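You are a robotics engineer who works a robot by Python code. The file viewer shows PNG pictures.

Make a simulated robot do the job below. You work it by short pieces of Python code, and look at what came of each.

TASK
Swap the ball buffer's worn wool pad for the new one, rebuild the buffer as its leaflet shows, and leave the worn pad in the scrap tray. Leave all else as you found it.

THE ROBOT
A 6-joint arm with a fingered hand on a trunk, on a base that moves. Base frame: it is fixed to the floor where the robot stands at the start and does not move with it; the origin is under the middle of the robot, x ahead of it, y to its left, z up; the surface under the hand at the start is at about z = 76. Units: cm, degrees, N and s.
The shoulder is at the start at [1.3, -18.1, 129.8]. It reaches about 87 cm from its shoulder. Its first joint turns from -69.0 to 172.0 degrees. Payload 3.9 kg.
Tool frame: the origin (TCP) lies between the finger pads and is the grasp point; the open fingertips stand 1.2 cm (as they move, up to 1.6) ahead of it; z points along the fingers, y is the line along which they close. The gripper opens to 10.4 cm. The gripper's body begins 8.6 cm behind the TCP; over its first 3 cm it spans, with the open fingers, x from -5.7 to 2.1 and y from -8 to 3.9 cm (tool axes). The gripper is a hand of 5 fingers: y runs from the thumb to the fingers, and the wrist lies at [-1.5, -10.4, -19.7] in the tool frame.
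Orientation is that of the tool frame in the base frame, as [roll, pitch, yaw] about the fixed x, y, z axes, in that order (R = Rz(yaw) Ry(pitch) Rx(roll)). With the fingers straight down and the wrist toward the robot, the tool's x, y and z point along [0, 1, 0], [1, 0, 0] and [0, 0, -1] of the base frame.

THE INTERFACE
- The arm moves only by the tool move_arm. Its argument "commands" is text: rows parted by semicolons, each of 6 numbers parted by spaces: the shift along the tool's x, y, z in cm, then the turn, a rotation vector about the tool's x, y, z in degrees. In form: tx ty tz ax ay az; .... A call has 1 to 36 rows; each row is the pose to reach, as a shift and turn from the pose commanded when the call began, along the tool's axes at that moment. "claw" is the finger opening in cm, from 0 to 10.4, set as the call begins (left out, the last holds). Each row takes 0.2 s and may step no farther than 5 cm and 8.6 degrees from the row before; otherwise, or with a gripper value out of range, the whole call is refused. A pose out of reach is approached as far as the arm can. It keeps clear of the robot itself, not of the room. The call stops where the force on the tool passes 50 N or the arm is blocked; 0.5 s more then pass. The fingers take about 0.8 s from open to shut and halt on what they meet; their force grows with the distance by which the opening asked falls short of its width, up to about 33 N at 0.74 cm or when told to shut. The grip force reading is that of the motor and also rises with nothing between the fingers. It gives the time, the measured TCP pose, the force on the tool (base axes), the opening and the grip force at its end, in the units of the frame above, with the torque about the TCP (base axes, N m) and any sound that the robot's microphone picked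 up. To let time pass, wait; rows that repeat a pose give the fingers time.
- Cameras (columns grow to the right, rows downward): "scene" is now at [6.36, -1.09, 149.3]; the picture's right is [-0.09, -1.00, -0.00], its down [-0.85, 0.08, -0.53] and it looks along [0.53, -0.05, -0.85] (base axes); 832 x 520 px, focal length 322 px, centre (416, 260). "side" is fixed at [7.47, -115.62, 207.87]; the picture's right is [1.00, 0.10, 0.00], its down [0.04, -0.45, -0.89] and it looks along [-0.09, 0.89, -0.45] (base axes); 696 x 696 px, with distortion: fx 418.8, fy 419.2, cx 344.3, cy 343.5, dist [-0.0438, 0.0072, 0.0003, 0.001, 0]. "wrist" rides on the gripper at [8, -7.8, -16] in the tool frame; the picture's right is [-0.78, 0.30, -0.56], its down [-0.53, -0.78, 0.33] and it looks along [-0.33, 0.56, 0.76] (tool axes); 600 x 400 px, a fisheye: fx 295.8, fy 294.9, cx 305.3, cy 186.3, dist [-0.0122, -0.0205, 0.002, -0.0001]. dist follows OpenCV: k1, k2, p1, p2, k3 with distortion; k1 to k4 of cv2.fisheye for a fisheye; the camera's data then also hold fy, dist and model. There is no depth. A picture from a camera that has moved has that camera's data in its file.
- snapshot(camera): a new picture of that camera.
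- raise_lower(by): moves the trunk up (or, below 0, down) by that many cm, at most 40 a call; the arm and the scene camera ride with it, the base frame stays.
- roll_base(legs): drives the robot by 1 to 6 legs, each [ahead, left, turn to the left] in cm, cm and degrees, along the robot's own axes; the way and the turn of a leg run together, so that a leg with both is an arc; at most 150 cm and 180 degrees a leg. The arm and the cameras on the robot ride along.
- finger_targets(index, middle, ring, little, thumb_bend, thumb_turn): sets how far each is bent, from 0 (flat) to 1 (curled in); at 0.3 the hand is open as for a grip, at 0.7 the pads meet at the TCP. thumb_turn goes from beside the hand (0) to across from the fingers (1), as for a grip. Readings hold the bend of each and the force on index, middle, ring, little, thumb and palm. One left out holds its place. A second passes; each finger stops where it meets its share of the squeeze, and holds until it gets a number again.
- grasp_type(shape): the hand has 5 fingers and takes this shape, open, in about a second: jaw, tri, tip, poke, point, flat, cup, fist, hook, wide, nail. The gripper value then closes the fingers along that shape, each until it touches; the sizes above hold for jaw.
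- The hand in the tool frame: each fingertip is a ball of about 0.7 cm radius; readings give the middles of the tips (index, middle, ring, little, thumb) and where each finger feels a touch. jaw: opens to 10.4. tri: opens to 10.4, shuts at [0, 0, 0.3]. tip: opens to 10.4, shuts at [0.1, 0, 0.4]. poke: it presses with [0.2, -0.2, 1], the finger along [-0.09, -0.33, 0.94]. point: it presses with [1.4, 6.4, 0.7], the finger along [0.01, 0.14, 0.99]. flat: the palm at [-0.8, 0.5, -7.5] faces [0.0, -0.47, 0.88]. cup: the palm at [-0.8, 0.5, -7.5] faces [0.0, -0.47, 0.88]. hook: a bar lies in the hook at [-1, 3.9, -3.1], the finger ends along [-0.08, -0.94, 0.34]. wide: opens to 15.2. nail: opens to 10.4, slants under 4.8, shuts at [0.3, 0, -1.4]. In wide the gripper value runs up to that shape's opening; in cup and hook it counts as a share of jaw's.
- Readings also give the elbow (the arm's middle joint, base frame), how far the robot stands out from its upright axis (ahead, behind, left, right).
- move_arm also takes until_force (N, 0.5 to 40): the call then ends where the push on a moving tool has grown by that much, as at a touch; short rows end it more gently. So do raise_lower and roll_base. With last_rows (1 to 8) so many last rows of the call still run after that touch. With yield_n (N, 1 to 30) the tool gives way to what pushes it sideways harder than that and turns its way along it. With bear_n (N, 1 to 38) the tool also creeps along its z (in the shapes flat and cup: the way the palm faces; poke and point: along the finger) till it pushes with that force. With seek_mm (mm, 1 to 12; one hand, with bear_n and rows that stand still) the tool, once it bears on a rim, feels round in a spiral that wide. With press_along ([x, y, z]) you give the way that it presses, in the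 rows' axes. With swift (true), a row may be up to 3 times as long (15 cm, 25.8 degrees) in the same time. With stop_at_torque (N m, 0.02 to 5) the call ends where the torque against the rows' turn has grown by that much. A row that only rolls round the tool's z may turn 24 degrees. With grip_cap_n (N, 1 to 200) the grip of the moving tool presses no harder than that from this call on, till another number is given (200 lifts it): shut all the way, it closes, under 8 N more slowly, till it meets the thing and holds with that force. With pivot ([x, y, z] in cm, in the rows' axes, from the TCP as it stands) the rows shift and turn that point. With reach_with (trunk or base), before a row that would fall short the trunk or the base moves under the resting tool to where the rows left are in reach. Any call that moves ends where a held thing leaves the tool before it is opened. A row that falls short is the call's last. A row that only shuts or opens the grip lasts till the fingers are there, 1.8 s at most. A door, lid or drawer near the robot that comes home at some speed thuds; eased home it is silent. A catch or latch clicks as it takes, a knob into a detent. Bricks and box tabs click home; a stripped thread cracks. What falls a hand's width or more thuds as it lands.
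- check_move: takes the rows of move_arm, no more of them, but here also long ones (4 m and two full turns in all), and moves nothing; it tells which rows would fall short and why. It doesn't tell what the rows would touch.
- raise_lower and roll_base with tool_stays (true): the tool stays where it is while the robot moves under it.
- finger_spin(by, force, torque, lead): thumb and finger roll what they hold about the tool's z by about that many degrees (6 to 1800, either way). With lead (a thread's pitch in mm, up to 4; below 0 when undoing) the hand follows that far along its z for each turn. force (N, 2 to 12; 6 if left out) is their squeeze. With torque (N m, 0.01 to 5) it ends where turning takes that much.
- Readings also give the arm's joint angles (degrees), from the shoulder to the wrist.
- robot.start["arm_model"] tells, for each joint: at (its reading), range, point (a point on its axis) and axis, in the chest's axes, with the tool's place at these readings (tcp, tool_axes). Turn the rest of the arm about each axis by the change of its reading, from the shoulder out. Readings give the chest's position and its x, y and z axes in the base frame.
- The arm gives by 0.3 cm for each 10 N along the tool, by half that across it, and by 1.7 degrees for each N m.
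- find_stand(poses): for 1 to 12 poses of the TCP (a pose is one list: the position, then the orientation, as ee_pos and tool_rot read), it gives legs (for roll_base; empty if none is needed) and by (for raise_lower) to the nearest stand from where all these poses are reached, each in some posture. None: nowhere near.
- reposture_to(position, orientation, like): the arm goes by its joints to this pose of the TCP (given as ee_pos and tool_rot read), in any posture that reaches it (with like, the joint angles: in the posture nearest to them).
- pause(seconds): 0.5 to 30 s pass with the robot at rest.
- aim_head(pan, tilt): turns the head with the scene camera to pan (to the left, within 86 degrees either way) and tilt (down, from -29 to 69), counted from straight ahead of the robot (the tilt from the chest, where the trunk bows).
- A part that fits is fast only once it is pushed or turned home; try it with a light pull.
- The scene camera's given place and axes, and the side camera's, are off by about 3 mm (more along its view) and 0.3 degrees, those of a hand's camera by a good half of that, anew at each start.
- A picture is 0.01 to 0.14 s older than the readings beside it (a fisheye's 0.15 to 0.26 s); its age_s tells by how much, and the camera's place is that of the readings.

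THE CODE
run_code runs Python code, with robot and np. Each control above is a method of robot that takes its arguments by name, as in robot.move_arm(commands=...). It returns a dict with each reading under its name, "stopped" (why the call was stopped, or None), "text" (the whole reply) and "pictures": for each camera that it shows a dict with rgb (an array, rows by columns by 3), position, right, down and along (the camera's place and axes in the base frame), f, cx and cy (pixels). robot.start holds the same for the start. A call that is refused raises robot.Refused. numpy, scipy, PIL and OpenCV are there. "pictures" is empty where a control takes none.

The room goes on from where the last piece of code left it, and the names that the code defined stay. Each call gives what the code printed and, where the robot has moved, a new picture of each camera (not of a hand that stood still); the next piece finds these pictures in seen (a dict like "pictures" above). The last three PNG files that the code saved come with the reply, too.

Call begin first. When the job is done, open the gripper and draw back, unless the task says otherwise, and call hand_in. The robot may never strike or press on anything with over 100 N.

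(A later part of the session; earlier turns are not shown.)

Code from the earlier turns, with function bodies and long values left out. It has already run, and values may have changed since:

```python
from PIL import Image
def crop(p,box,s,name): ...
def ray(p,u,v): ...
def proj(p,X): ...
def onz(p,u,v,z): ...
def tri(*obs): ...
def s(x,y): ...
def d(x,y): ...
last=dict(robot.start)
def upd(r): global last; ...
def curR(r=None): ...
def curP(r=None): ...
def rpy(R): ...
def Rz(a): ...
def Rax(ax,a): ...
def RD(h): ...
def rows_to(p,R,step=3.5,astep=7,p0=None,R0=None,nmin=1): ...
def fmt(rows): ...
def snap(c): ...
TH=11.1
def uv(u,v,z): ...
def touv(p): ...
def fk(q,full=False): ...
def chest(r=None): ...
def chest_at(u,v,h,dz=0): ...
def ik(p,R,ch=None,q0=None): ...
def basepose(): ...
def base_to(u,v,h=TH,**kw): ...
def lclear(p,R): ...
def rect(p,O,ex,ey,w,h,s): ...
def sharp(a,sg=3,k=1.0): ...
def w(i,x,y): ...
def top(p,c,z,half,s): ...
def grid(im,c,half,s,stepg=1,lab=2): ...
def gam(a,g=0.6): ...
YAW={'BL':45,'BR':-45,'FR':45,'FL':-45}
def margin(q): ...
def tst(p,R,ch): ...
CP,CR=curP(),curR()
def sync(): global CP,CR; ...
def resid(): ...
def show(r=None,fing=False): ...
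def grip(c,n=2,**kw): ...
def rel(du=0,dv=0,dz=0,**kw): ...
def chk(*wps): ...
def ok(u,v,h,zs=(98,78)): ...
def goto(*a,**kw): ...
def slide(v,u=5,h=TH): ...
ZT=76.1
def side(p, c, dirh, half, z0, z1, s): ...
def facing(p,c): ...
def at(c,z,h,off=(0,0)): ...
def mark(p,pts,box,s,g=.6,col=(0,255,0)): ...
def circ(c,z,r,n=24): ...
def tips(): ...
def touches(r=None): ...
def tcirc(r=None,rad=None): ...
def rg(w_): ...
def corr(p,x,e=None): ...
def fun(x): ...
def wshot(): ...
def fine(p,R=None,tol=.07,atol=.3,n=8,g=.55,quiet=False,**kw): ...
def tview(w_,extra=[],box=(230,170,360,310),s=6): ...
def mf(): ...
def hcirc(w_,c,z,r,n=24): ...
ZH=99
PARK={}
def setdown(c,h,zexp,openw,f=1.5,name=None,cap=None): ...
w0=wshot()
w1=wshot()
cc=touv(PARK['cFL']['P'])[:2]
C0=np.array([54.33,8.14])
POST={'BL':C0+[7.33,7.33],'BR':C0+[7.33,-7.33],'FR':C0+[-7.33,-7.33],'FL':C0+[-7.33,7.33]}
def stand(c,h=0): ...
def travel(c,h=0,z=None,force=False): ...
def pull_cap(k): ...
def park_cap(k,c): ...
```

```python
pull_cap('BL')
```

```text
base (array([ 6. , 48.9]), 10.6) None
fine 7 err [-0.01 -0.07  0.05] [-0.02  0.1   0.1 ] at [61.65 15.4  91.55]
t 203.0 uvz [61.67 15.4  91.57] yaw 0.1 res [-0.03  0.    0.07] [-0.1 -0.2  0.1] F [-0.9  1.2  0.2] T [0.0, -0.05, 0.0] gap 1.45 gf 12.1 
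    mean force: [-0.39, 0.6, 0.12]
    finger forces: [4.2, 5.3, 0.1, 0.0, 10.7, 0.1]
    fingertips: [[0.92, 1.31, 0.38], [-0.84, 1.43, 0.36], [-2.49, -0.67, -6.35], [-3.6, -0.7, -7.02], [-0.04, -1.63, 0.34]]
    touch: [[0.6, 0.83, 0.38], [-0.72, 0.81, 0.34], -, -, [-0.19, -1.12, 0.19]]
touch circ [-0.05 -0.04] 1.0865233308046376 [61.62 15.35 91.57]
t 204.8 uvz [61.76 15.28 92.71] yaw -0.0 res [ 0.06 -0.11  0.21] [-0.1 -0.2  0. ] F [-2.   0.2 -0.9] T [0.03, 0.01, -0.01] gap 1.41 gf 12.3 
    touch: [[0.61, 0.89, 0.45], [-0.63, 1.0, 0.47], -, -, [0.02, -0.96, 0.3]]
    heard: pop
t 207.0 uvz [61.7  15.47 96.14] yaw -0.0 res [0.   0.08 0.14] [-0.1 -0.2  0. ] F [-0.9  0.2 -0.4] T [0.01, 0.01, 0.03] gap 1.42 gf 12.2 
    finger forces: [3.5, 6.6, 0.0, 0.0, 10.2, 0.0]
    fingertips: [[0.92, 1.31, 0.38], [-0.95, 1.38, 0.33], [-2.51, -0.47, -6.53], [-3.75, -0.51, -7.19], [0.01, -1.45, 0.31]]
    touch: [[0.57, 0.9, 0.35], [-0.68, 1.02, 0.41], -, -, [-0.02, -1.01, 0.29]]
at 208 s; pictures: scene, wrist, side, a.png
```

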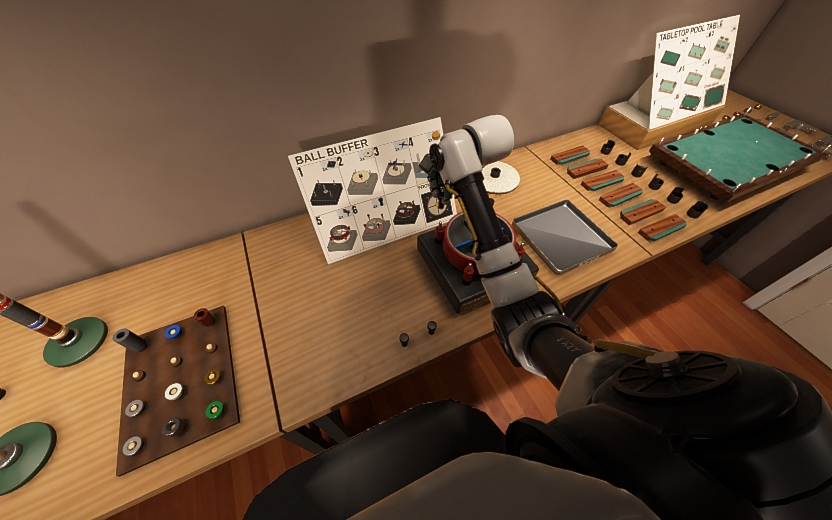

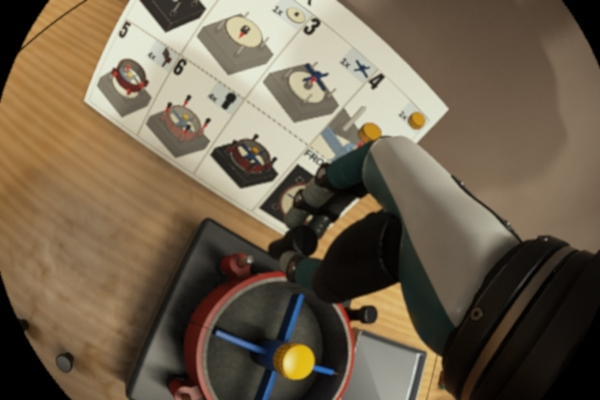

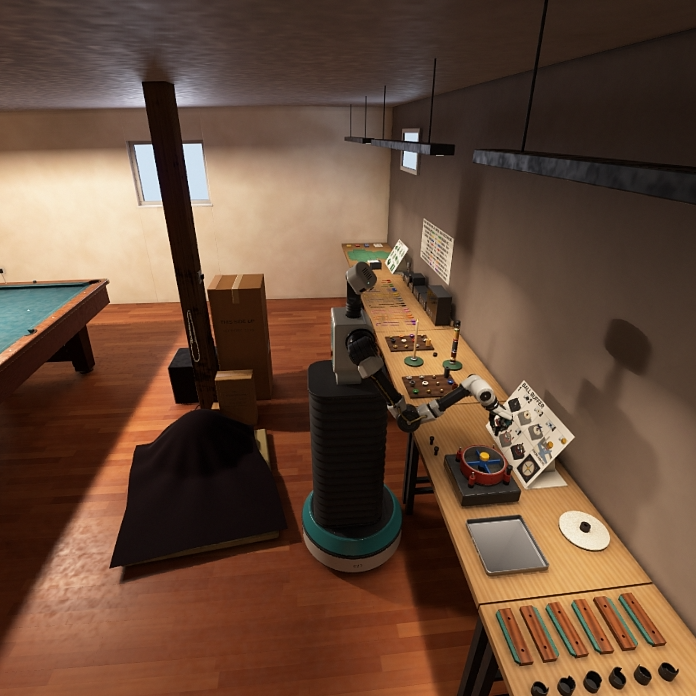

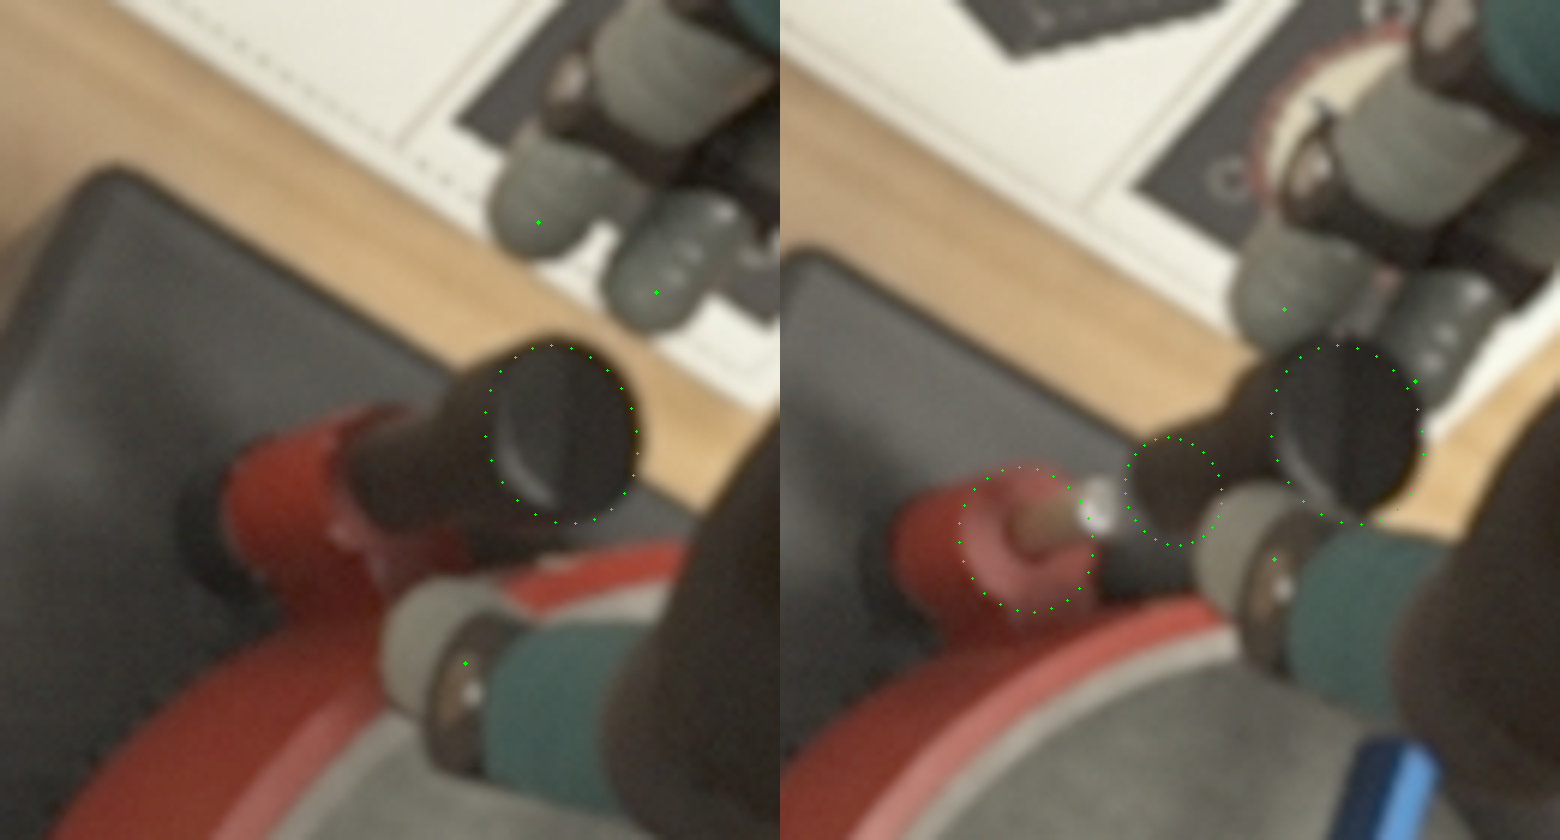

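```python
park_cap('BL',(41.5,42))
pull_cap('BR')
```

```text
base (array([ 0.21, 75.74]), 9.8) None
fine 1 err [ 0.1  -0.03  0.06] [ 0.16  0.23 -0.1 ] at [41.6  41.97 80.81]
t 220.0 uvz [41.58 41.97 79.72] yaw -0.1 res [ 0.01 -0.16  0.87] [ 0.2  0.4 -0.2] F [-0.2 -1.1  0.6] T [0.01, -0.01, 0.0] gap 1.43 gf 8.6 STOP stopped in row 16: the force on the tool changed by as much as was asked; the commanded pose now lies on the row's line, as far along as the tool got
    touch: [[0.5, 0.88, 0.36], [-0.66, 0.99, 0.27], -, -, [-0.07, -0.97, 0.3]]
    stopped in row 16: the force on the tool changed by as much as was asked; the commanded pose now lies on the row's line, as far along as the tool got
F [ 0.11 -0.11  0.39] z 79.72
t 222.6 uvz [41.58 41.97 79.7 ] yaw -0.1 res [ 0.    0.   -0.02] [0. 0. 0.] F [ 0.3 -0.4  0.1] T [-0.02, -0.03, 0.0] gap 3.46 gf 0.1 
    mean force: [-0.07, -0.21, 0.03]
    finger forces: [0.1, 0.0, 0.1, 0.1, 0.1, 0.0]
    fingertips: [[0.89, 2.58, 0.38], [-0.88, 2.46, 0.43], [-2.52, -0.7, -5.6], [-3.76, -0.75, -6.17], [-0.09, -2.58, 0.32]]
base (array([ 6.37, 33.37]), 10.9) None
fine 7 err [-0.14  0.12 -0.14] [0.43 0.39 0.4 ] at [61.52  0.93 91.36]
t 240.6 uvz [61.67  0.83 91.39] yaw 0.4 res [ 0.15 -0.21 -0.12] [0.4 0.3 0.2] F [ 2.4  1.  -1.1] T [-0.06, 0.0, 0.07] gap 1.42 gf 11.4 
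    mean force: [1.19, 0.86, 0.06]
    finger forces: [5.8, 7.7, 0.0, 0.0, 9.9, 0.1]
    fingertips: [[0.74, 1.14, 0.42], [-0.92, 1.54, 0.46], [-2.49, -0.66, -6.38], [-3.58, -0.73, -6.98], [-0.01, -1.56, 0.36]]
    touch: [[0.56, 0.91, 0.41], [-0.67, 1.08, 0.39], -, -, [0.03, -0.94, 0.34]]
touch circ [-0.18  0.12] 1.0797423360390204 [61.8   0.66 91.39]
t 242.5 uvz [61.53  0.75 92.35] yaw 0.4 res [ 0.01 -0.29 -0.16] [0.5 0.3 0.2] F [ 0.1  0.2 -0.3] T [0.01, 0.01, 0.01] gap 1.33 gf 8.1 
    touch: [[0.51, 0.89, 0.39], [-0.64, 1.02, 0.46], -, -, [-0.04, -0.95, 0.26]]
    heard: pop
t 244.8 uvz [61.45  1.03 95.98] yaw 0.4 res [-0.08 -0.01 -0.02] [0.5 0.3 0.2] F [-0.5  0.7  0.3] T [0.03, 0.02, 0.0] gap 1.36 gf 8.3 
    finger forces: [3.4, 6.1, 0.0, 0.0, 7.8, 0.1]
    fingertips: [[0.74, 1.3, 0.48], [-0.88, 1.48, 0.49], [-2.46, -0.36, -6.43], [-3.75, -0.5, -7.09], [-0.09, -1.46, 0.29]]
    touch: [[0.51, 0.9, 0.44], [-0.58, 1.1, 0.56], -, -, [-0.1, -1.01, 0.32]]
at 246 s; pictures: scene, wrist, side, b.png, a.png
```

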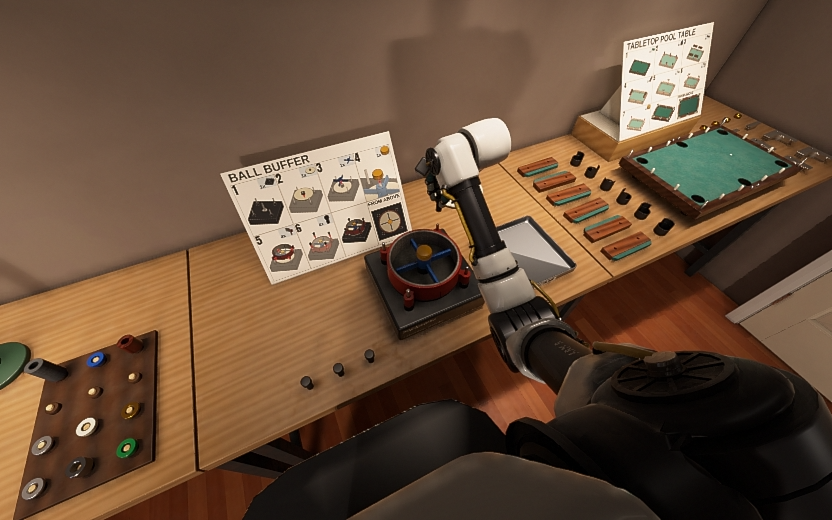

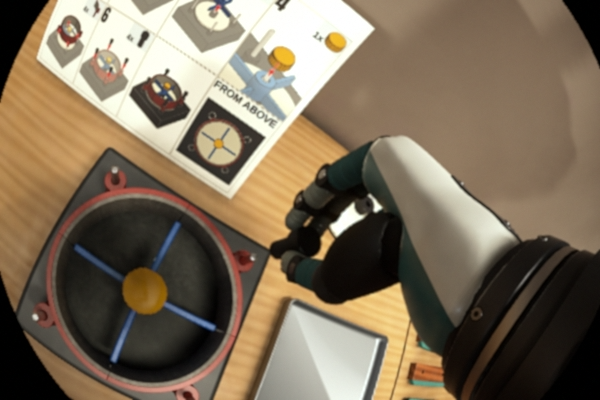

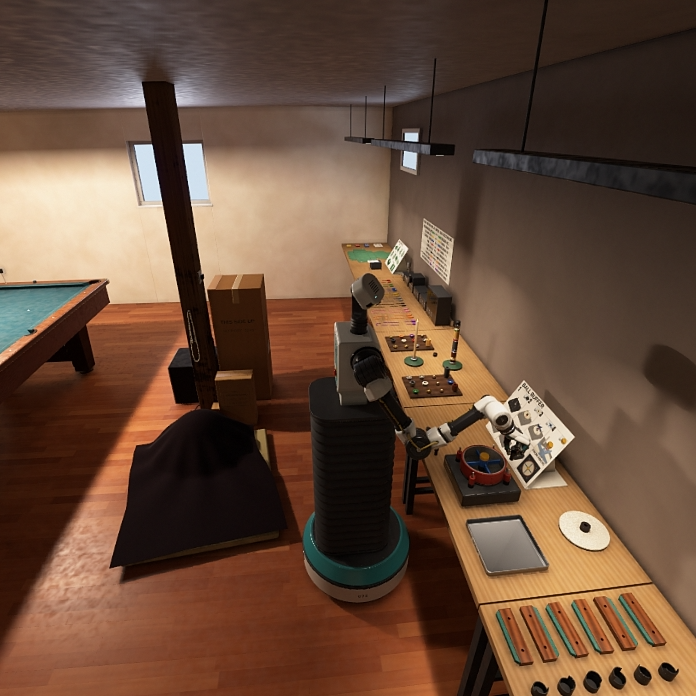

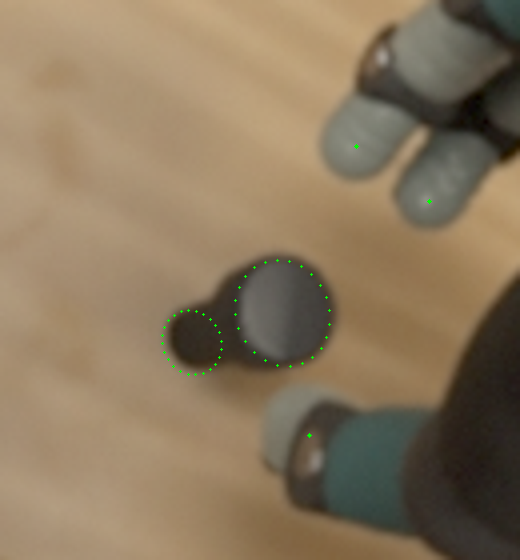

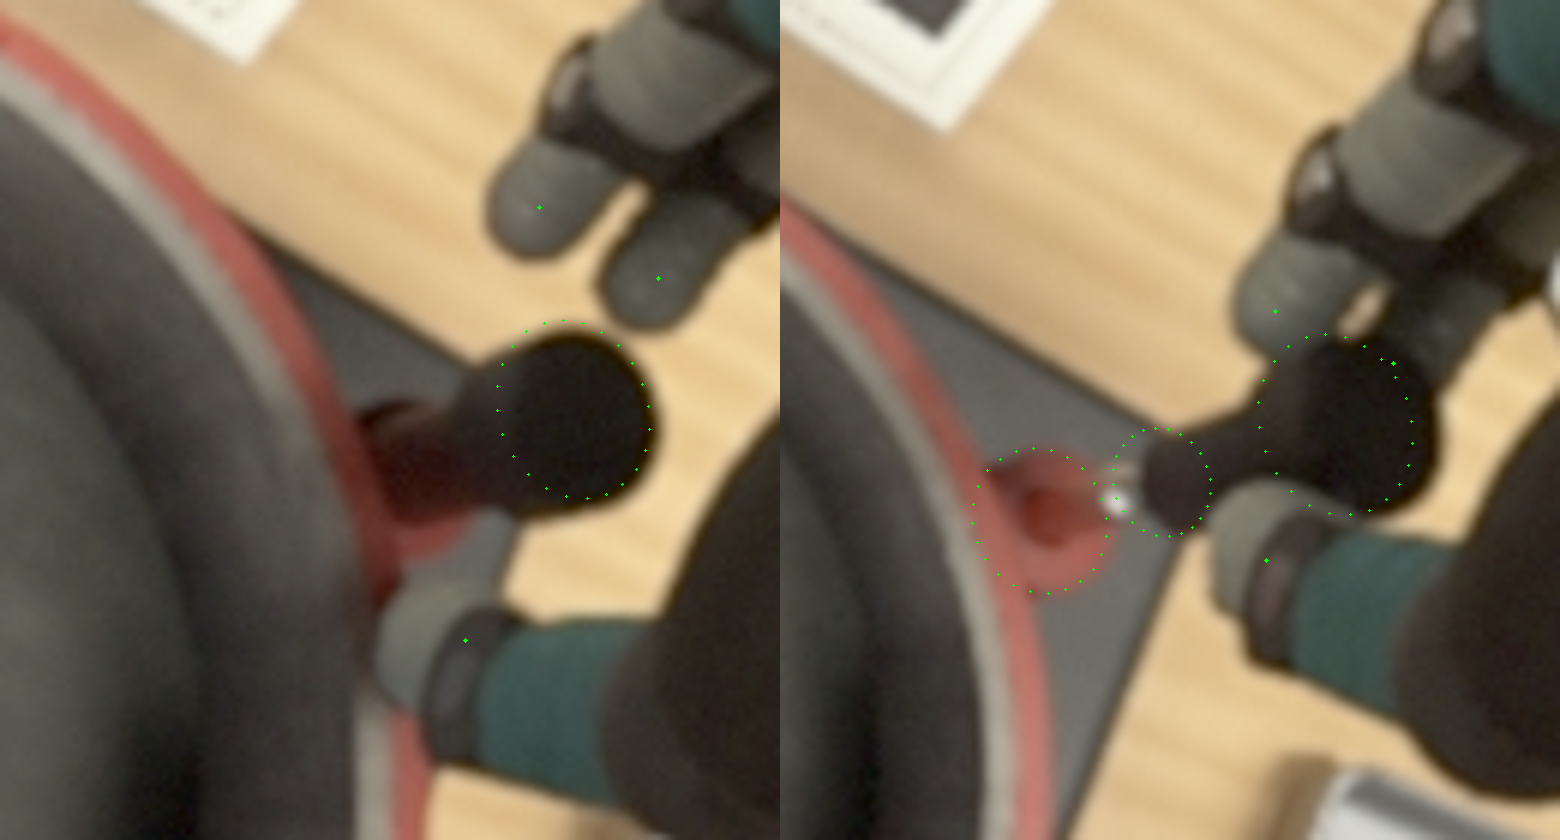

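```python
park_cap('BR',(41.5,49))
C0=np.array([54.33,8.08]);POST={'BL':C0+[7.33,7.33],'BR':C0+[7.33,-7.33],'FR':C0+[-7.33,-7.33],'FL':C0+[-7.33,7.33]}
WOFF={'FL':(0,-.72),'FR':(0,-.72),'BL':(0,.83),'BR':(0,.83)}
ZW=87.15
k='FL'
travel(POST[k],YAW[k])
print(chk(at(POST[k],ZW,YAW[k],WOFF[k]))['text'])
goto(*at(POST[k],92.5,YAW[k],WOFF[k]),claw=5.6)
fine(*at(POST[k],91.5,YAW[k],WOFF[k]),tol=.15)
r=goto(CP+uv(0,0,ZW-91.5),step=.5,until_force=4,fing=True)
fine(*at(POST[k],ZW,YAW[k],WOFF[k]))
w0=wshot();show(fing=True)
Image.fromarray(tview(w0,[circ(POST[k],87.85,1.1),circ(POST[k],90.3,.4,10),circ(C0,89.85,8.8,120)],(190,130,400,330),6)).save('a.png')
```

```text
base (array([-0.03, 83.58]), 10.9) None
fine 0 err [ 0.11 -0.05 -0.03] [-0.02  0.1   0.1 ] at [41.61 48.95 80.72]
t 258.5 uvz [41.63 49.03 79.63] yaw -0.0 res [0.13 0.03 0.88] [-0.   0.1 -0. ] F [-0.3  0.4 -0.3] T [-0.04, 0.0, 0.01] gap 1.33 gf 8.6 STOP stopped in row 18: the force on the tool changed by as much as was asked; the commanded pose now lies on the row's line, as far along as the tool got
    touch: [[0.48, 0.92, 0.36], [-0.75, 0.98, 0.45], -, -, [0.05, -1.0, 0.31]]
    stopped in row 18: the force on the tool changed by as much as was asked; the commanded pose now lies on the row's line, as far along as the tool got
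F [-0.21  0.14 -0.27] z 79.63
t 261.1 uvz [41.65 49.06 79.64] yaw -0.0 res [0.03 0.03 0.01] [0. 0. 0.] F [ 0.3 -0.3 -0.2] T [-0.01, -0.01, -0.02] gap 3.7 gf 0.1 
    mean force: [-0.02, 0.32, -0.05]
    finger forces: [0.0, 0.0, 0.0, 0.0, 0.0, 0.0]
    fingertips: [[0.95, 2.61, 0.38], [-0.89, 2.45, 0.42], [-2.5, -0.73, -5.46], [-3.63, -0.8, -6.19], [0.0, -2.57, 0.25]]
base (array([-0.08, 57.1 ]), 11.2) None
every row is in reach
fingertips at the last pose, as now bent (base frame): [[46.4, 23.2, 86.8], [45.3, 21.8, 86.8], [41.7, 22.2, 92.7], [41.0, 21.4, 93.4], [41.6, 25.4, 86.9]]
t 271.0 uvz [47.66 15.09 92.63] yaw -44.9 res [0.15 0.19 0.13] [ 0.4 -0.1  0.1] F [ 0.4 -0.1  0.2] T [0.01, 0.01, -0.03] gap 5.54 gf 0.0 
fine 6 err [-0.05  0.06  0.05] [-0.11 -0.17 -0.  ] at [47.46 14.96 91.55]
t 277.2 uvz [47.41 14.73 87.06] yaw -45.0 res [-0.03 -0.    0.02] [-0.1 -0.1  0. ] F [-0.6  0.2  0. ] T [0.02, -0.05, 0.05] gap 5.55 gf 0.0 
    finger forces: [0.0, 0.0, 0.1, 0.0, 0.0, 0.0]
    fingertips: [[0.88, 3.56, 0.39], [-0.85, 3.5, 0.39], [-2.5, -0.73, -5.46], [-3.63, -0.8, -6.19], [-0.01, -3.6, 0.28]]
fine 1 err [-0.01  0.02 -0.04] [ 0.11  0.17 -0.  ] at [47.5  14.92 87.11]
t 278.3 uvz [47.5  14.92 87.12] yaw -45.0 res [0.01 0.1  0.03] [0.1 0.1 0. ] F [-1.5  0.1  1. ] T [0.0, -0.02, -0.01] gap 5.55 gf 0.0 
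    mean force: [0.13, 0.21, 0.11]
    finger forces: [0.0, 0.0, 0.0, 0.0, 0.1, 0.0]
    fingertips: [[0.88, 3.56, 0.39], [-0.85, 3.5, 0.39], [-2.5, -0.73, -5.46], [-3.63, -0.8, -6.19], [-0.01, -3.6, 0.28]]
at 278 s; pictures: scene, wrist, side, b.png, a.png
```

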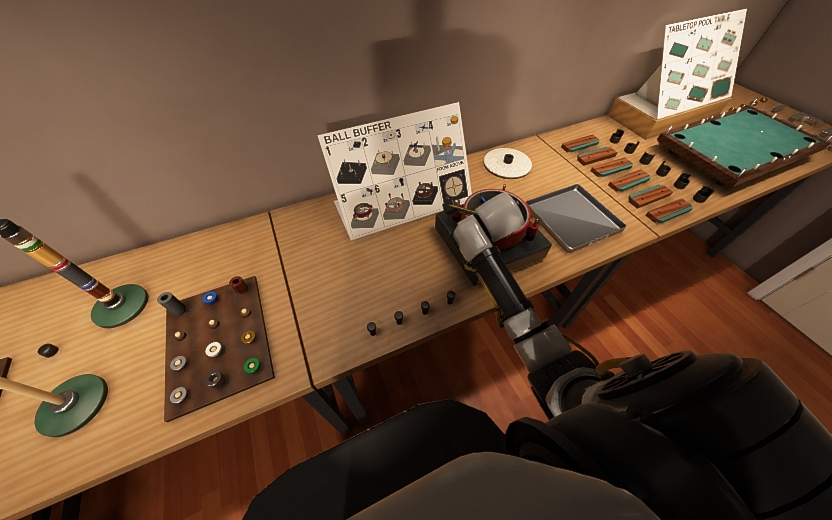

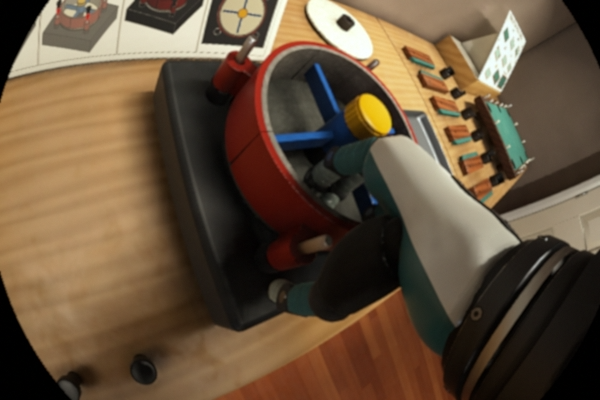

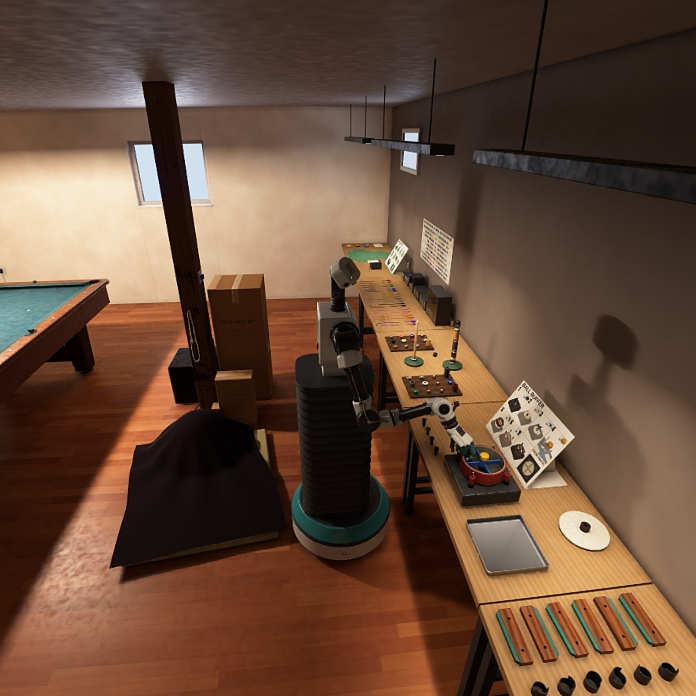

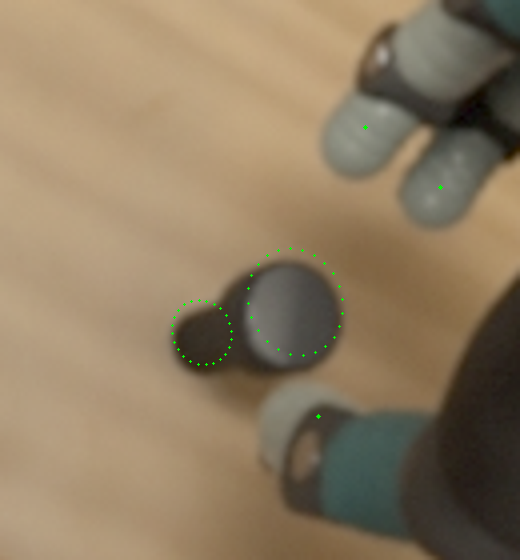

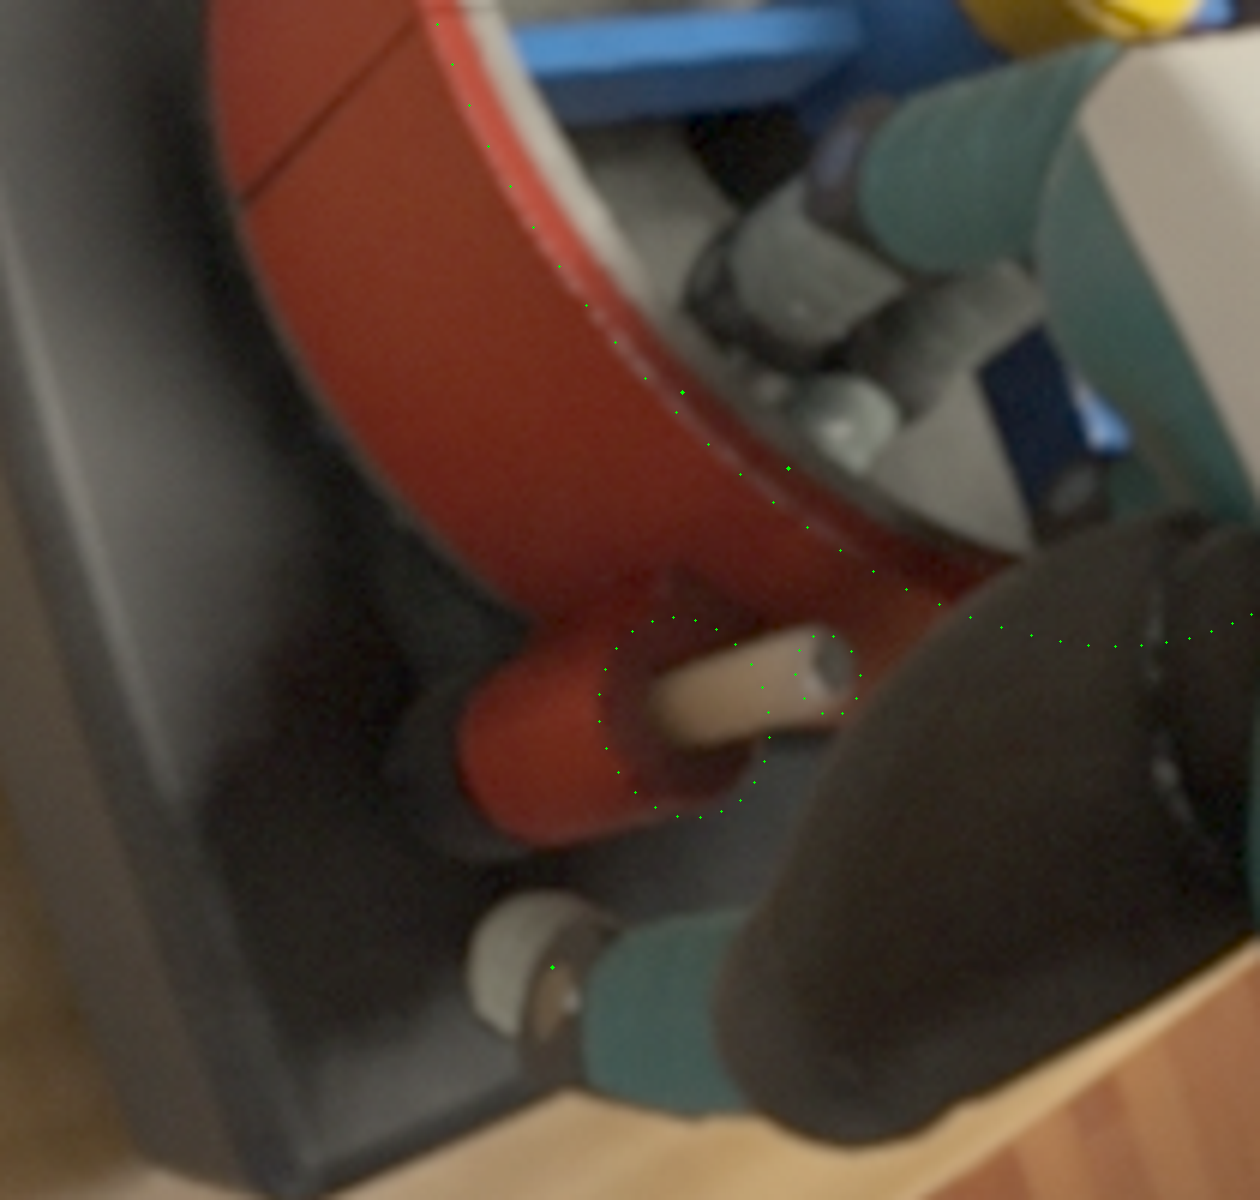

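```python
grip(0,n=7,grip_cap_n=14)
print(mf())
GR={k:dict(P=curP(),R=curR(),w=wshot())}
r=rel(dz=1.0,step=.15,until_force=14,fing=True)
print(mf())
w1=wshot()
Image.fromarray(np.hstack([tview(x,[circ(POST[k],87.85,1.1),circ(POST[k],90.3,.4,10),circ(C0,89.85,8.8,120)],(210,130,370,320),5) for x in (GR[k]['w'],w1)])).save('a.png')
```

```text
t 281.2 uvz [47.4  14.96 87.17] yaw -45.0 res [-0.1   0.14  0.08] [0. 0. 0.] F [ 1.8 -0.3  1.2] T [-0.01, -0.03, 0.03] gap 3.15 gf 14.0 
    mean force: [1.42, -0.37, 0.34]
    finger forces: [8.0, 6.2, 0.0, 0.0, 12.0, 0.1]
    fingertips: [[0.95, 2.11, 0.35], [-0.93, 2.36, 0.31], [-2.46, -0.54, -6.49], [-3.72, -0.52, -7.04], [-0.03, -2.36, 0.35]]
    touch: [[0.87, 1.76, 0.48], [-0.89, 1.78, 0.38], -, -, [-0.04, -1.9, 0.33]]
[ 2.02 -1.38  0.87]
t 284.3 uvz [47.46 14.96 88.16] yaw -45.0 res [-0.04  0.14  0.07] [0.1 0.1 0. ] F [ 0.7 -0.8 -0.5] T [0.01, 0.0, 0.01] gap 3.15 gf 12.9 
    finger forces: [6.7, 5.0, 0.1, 0.1, 9.8, 0.0]
    fingertips: [[0.88, 2.16, 0.38], [-0.93, 2.31, 0.3], [-2.59, -0.47, -6.6], [-3.73, -0.63, -7.12], [0.09, -2.39, 0.25]]
    touch: [[0.92, 1.72, 0.44], [-1.0, 1.77, 0.25], -, -, [0.04, -2.0, 0.27]]
[ 2.42 -1.5  -1.23]
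at 285 s; pictures: scene, wrist, side, a.png
```

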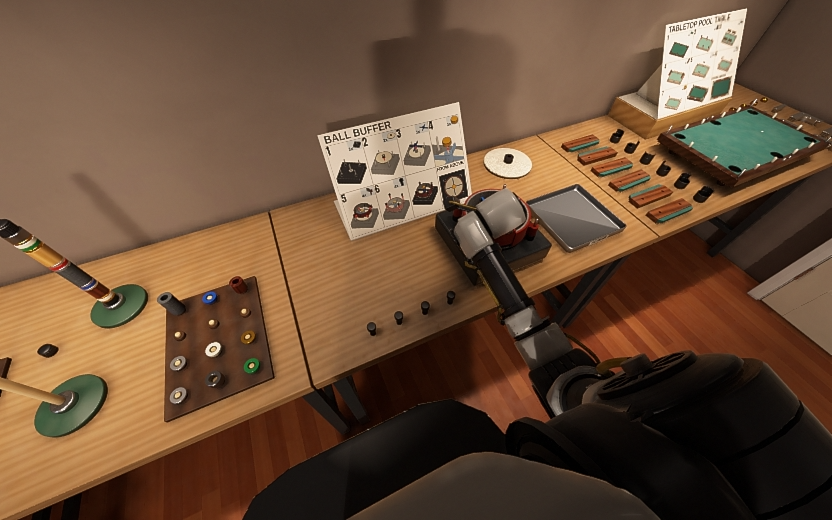

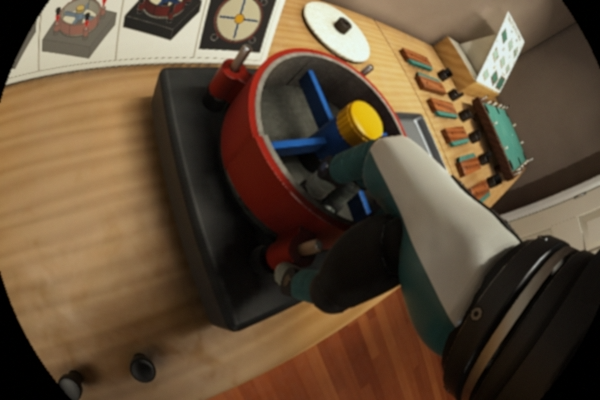

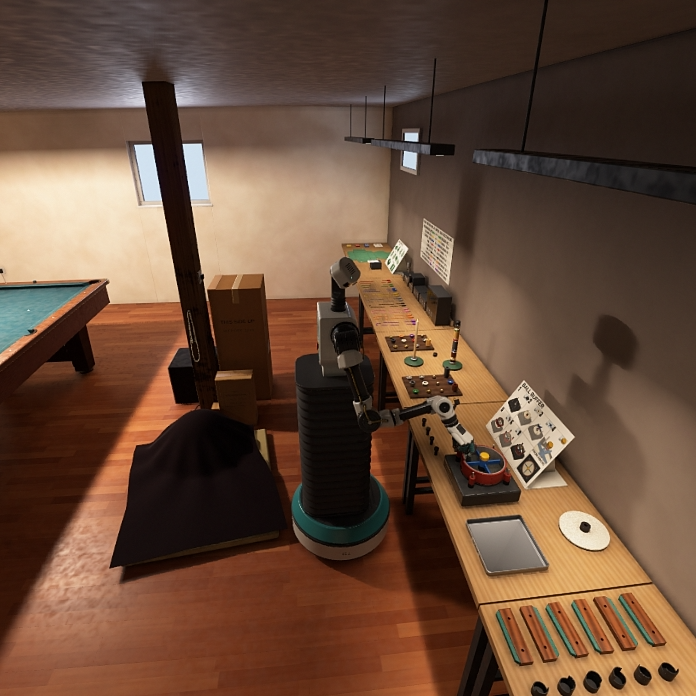

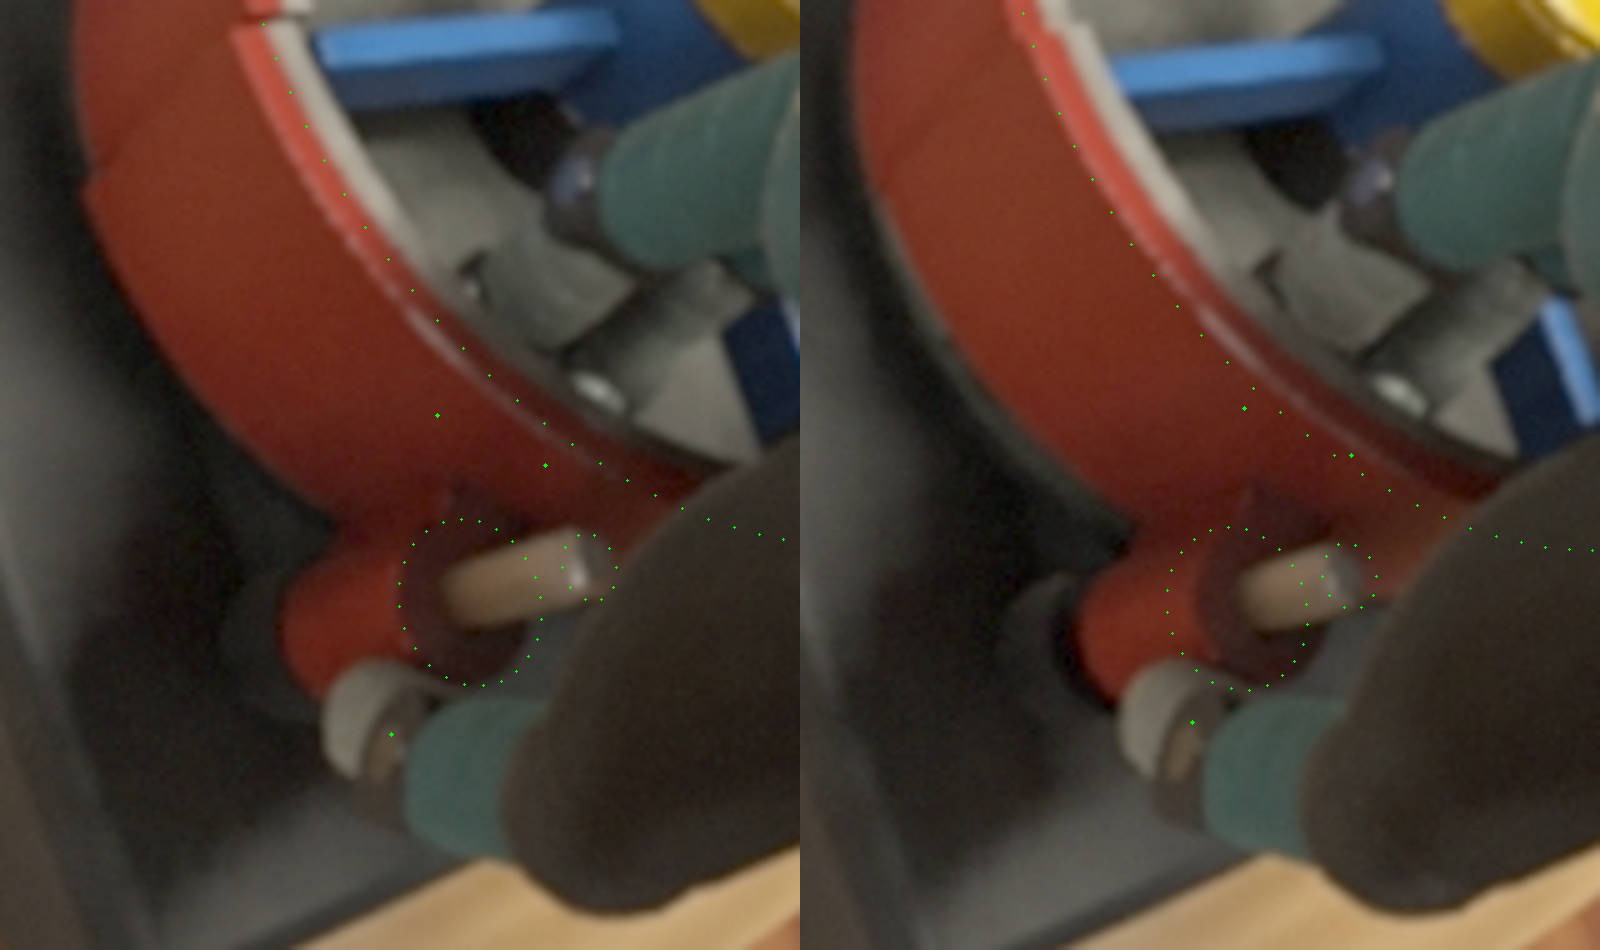

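```python
rel(du=.08,dv=-.05,dz=1.5,step=.3,until_force=8);print(mf())
rel(dz=1.5,step=.3,until_force=8);print(mf())
r=rel(dz=94-CP[2],step=.3,until_force=8,fing=True);print(mf())
w1=wshot()
def wallpts(w_,off,zb,sg,dy=0):
    # wall held: post axis at tool (off), bottom at tool z=zb; sg=+1 if the wall lies at +y of the lug
    A=Rz(dy)[:2,:2];out=[]
    for z,r in((zb-5,8.8),(zb-5,7.85),(zb,8.8)):
        a=np.radians(np.linspace(-44.7,44.7,31));q=np.c_[r*np.sin(a),sg*(10.37-r*np.cos(a))]@A.T+off
        out.append(w_['P']+np.c_[q,np.full(len(q),z)]@w_['R'].T)
    return out+[hcirc(w_,off,zb,1.1),hcirc(w_,off,zb-3,1.1),hcirc(w_,off,zb-3,.43,12)]
Image.fromarray(tview(w1,wallpts(w1,(0,-.8),2.3,1)+[circ(POST[k],90.1,.4,10)],(190,120,380,320),6)).save('a.png')
```

```text
t 287.0 uvz [47.63 14.79 89.71] yaw -45.0 res [0.05 0.01 0.12] [0.1 0.1 0. ] F [ 0.2 -0.  -0.7] T [0.0, 0.01, -0.01] gap 3.0 gf 9.8 
    touch: [[1.04, 1.61, 0.43], [-0.99, 1.81, 0.37], -, -, [-0.13, -1.99, 0.27]]
[ 0.74  0.07 -0.66]
t 289.0 uvz [47.5  14.87 91.11] yaw -45.0 res [-0.07  0.1   0.02] [0.1 0.1 0. ] F [ 2.2 -0.5 -1.5] T [0.02, -0.01, -0.01] gap 3.05 gf 9.7 
    touch: [[0.93, 1.68, 0.36], [-0.99, 1.79, 0.35], -, -, [0.01, -1.9, 0.3]]
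[ 1.87 -0.15 -0.47]
t 292.1 uvz [47.65 15.04 94.12] yaw -45.0 res [0.07 0.26 0.12] [0.1 0.1 0. ] F [-0.2 -0.2 -0.4] T [-0.01, 0.02, -0.02] gap 3.07 gf 10.1 
    finger forces: [5.0, 4.2, 0.0, 0.0, 8.5, 0.1]
    fingertips: [[0.89, 2.06, 0.35], [-0.95, 2.28, 0.4], [-2.47, -0.49, -6.62], [-3.73, -0.63, -7.12], [0.06, -2.49, 0.28]]
    touch: [[1.02, 1.58, 0.34], [-1.06, 1.82, 0.4], -, -, [-0.12, -1.86, 0.34]]
[ 0.05  0.01 -0.59]
at 293 s; pictures: scene, wrist, side, a.png
```

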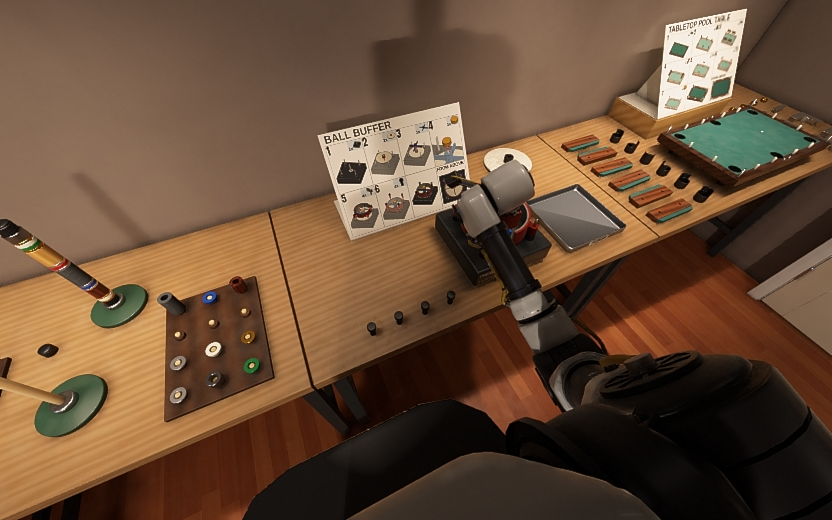

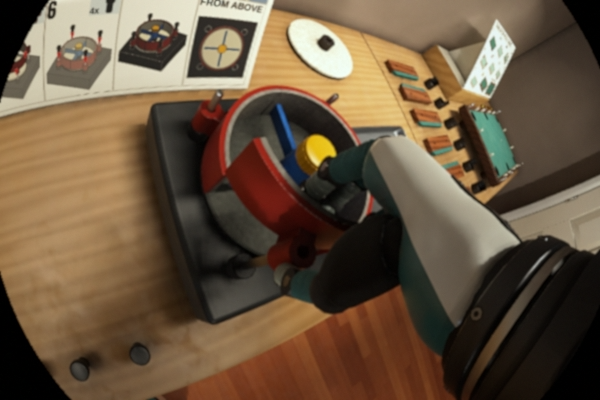

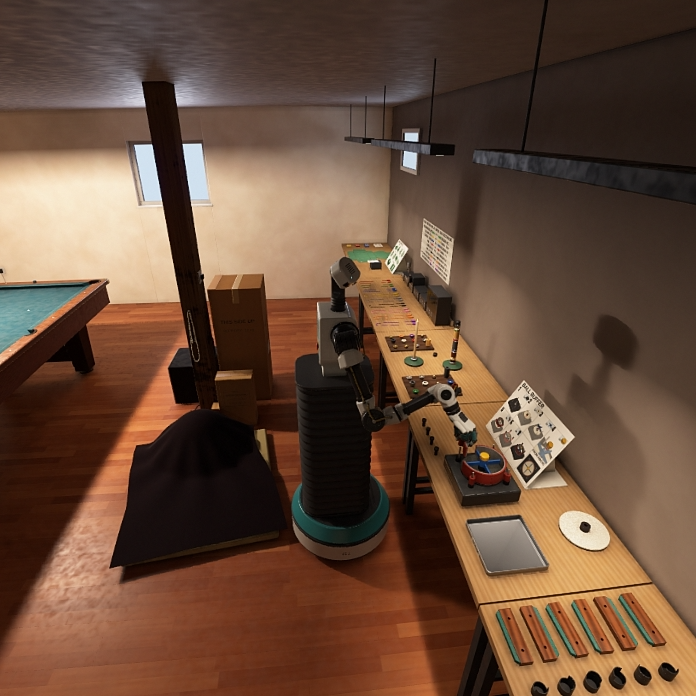

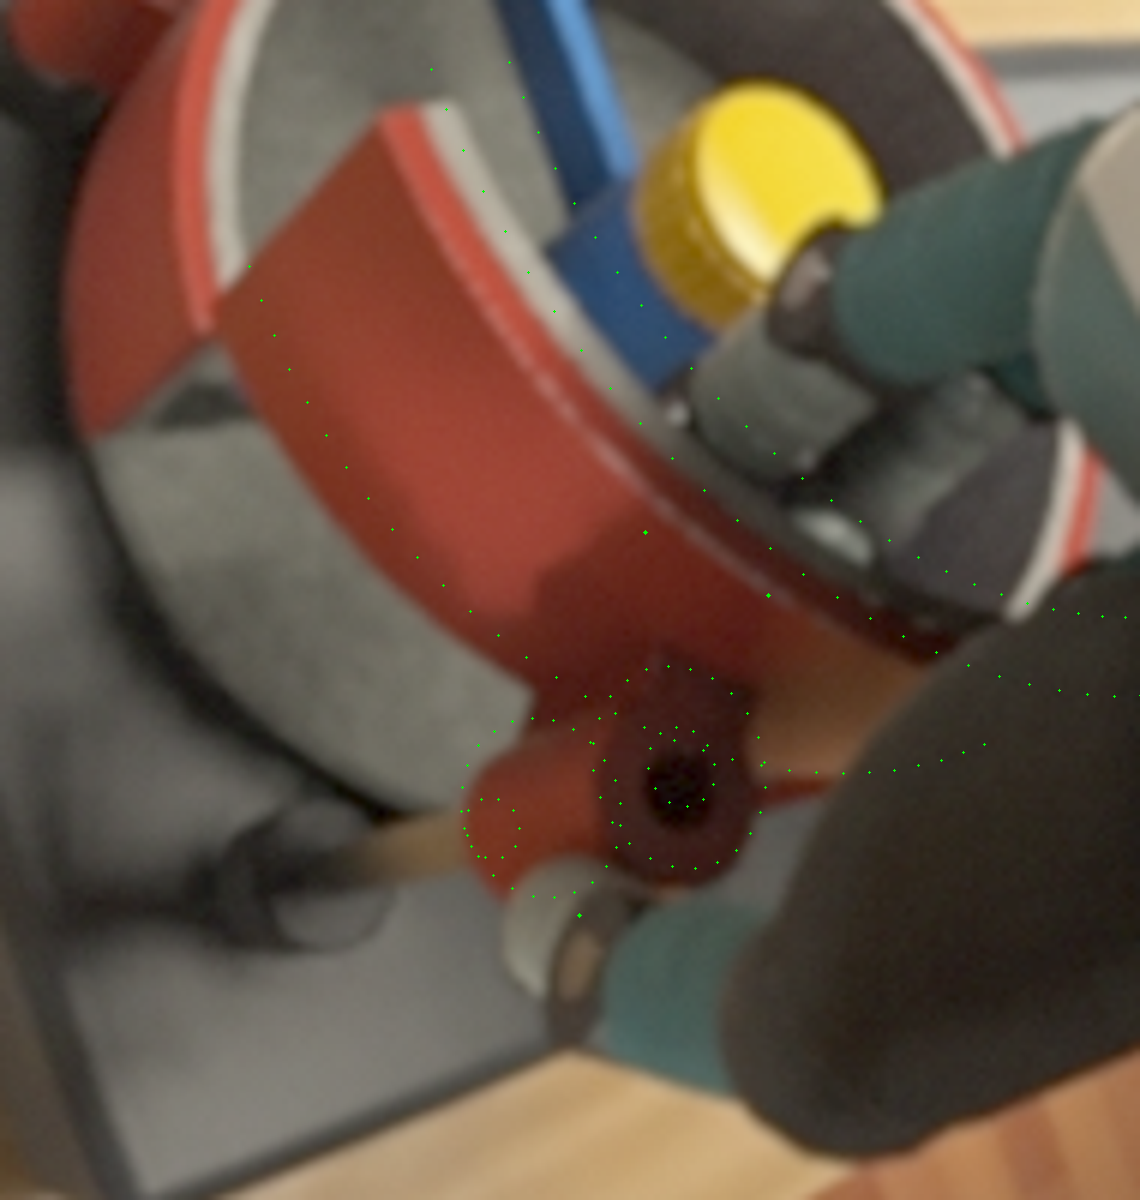

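```python
def park_wall(k,c):
    rel(dz=ZH-CP[2],quiet=True)
    t=touv(CP);goto(uv(max(t[0],basepose()[0][0]+49),t[1],ZH),RD(TH),quiet=True,astep=5)
    travel(c)
    goto(*at(c,88,0),quiet=True)
    setdown(c,0,ZT+2.3,5.6,f=2,name='w'+k)
    PARK['w'+k]['w']=wshot()
    assert abs(curP()[2]-ZT-2.3)<.6
    grip(5.6,n=5)
    w0=wshot()
    rel(dz=5,step=.6,quiet=True)
    rel(dz=90-CP[2],quiet=True)
    sg=1 if k[0]=='F' else -1
    Image.fromarray(np.hstack([tview(x,wallpts(x,WOFF[k],2.3,sg),(190,120,380,330),4) for x in(PARK['w'+k]['w'],w0)])).save('b.png')
park_wall('FL',(52,31))
```

```text
base (array([ 1.44, 64.93]), 11.4) None
fine 3 err [ 0.    0.11 -0.1 ] [-0.04 -0.31  0.3 ] at [52.   31.11 79.3 ]
t 308.6 uvz [52.2  31.13 78.4 ] yaw 0.3 res [0.1  0.23 1.25] [ 0.  -0.1  0.1] F [-0.2 -0.1 -0.1] T [0.01, -0.01, 0.0] gap 3.04 gf 10.3 STOP stopped in row 15: the force on the tool changed by as much as was asked; the commanded pose now lies on the row's line, as far along as the tool got
    touch: [[0.88, 1.58, 0.35], [-1.03, 1.75, 0.35], -, -, [-0.07, -1.9, 0.24]]
    stopped in row 15: the force on the tool changed by as much as was asked; the commanded pose now lies on the row's line, as far along as the tool got
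F [-0.02  0.3  -0.09] z 78.41
t 311.8 uvz [52.21 31.12 78.42] yaw 0.3 res [ 0.01 -0.01  0.02] [-0.1 -0.1  0. ] F [ 0.8  0.8 -1.3] T [-0.02, 0.03, 0.01] gap 5.58 gf 0.1 
    mean force: [-0.02, 0.02, -0.14]
    finger forces: [0.1, 0.0, 0.1, 0.0, 0.0, 0.0]
    fingertips: [[0.83, 3.55, 0.41], [-0.85, 3.5, 0.4], [-2.47, -0.71, -5.5], [-3.61, -0.77, -6.17], [0.02, -3.54, 0.29]]
at 315 s; pictures: scene, wrist, side, b.png
```

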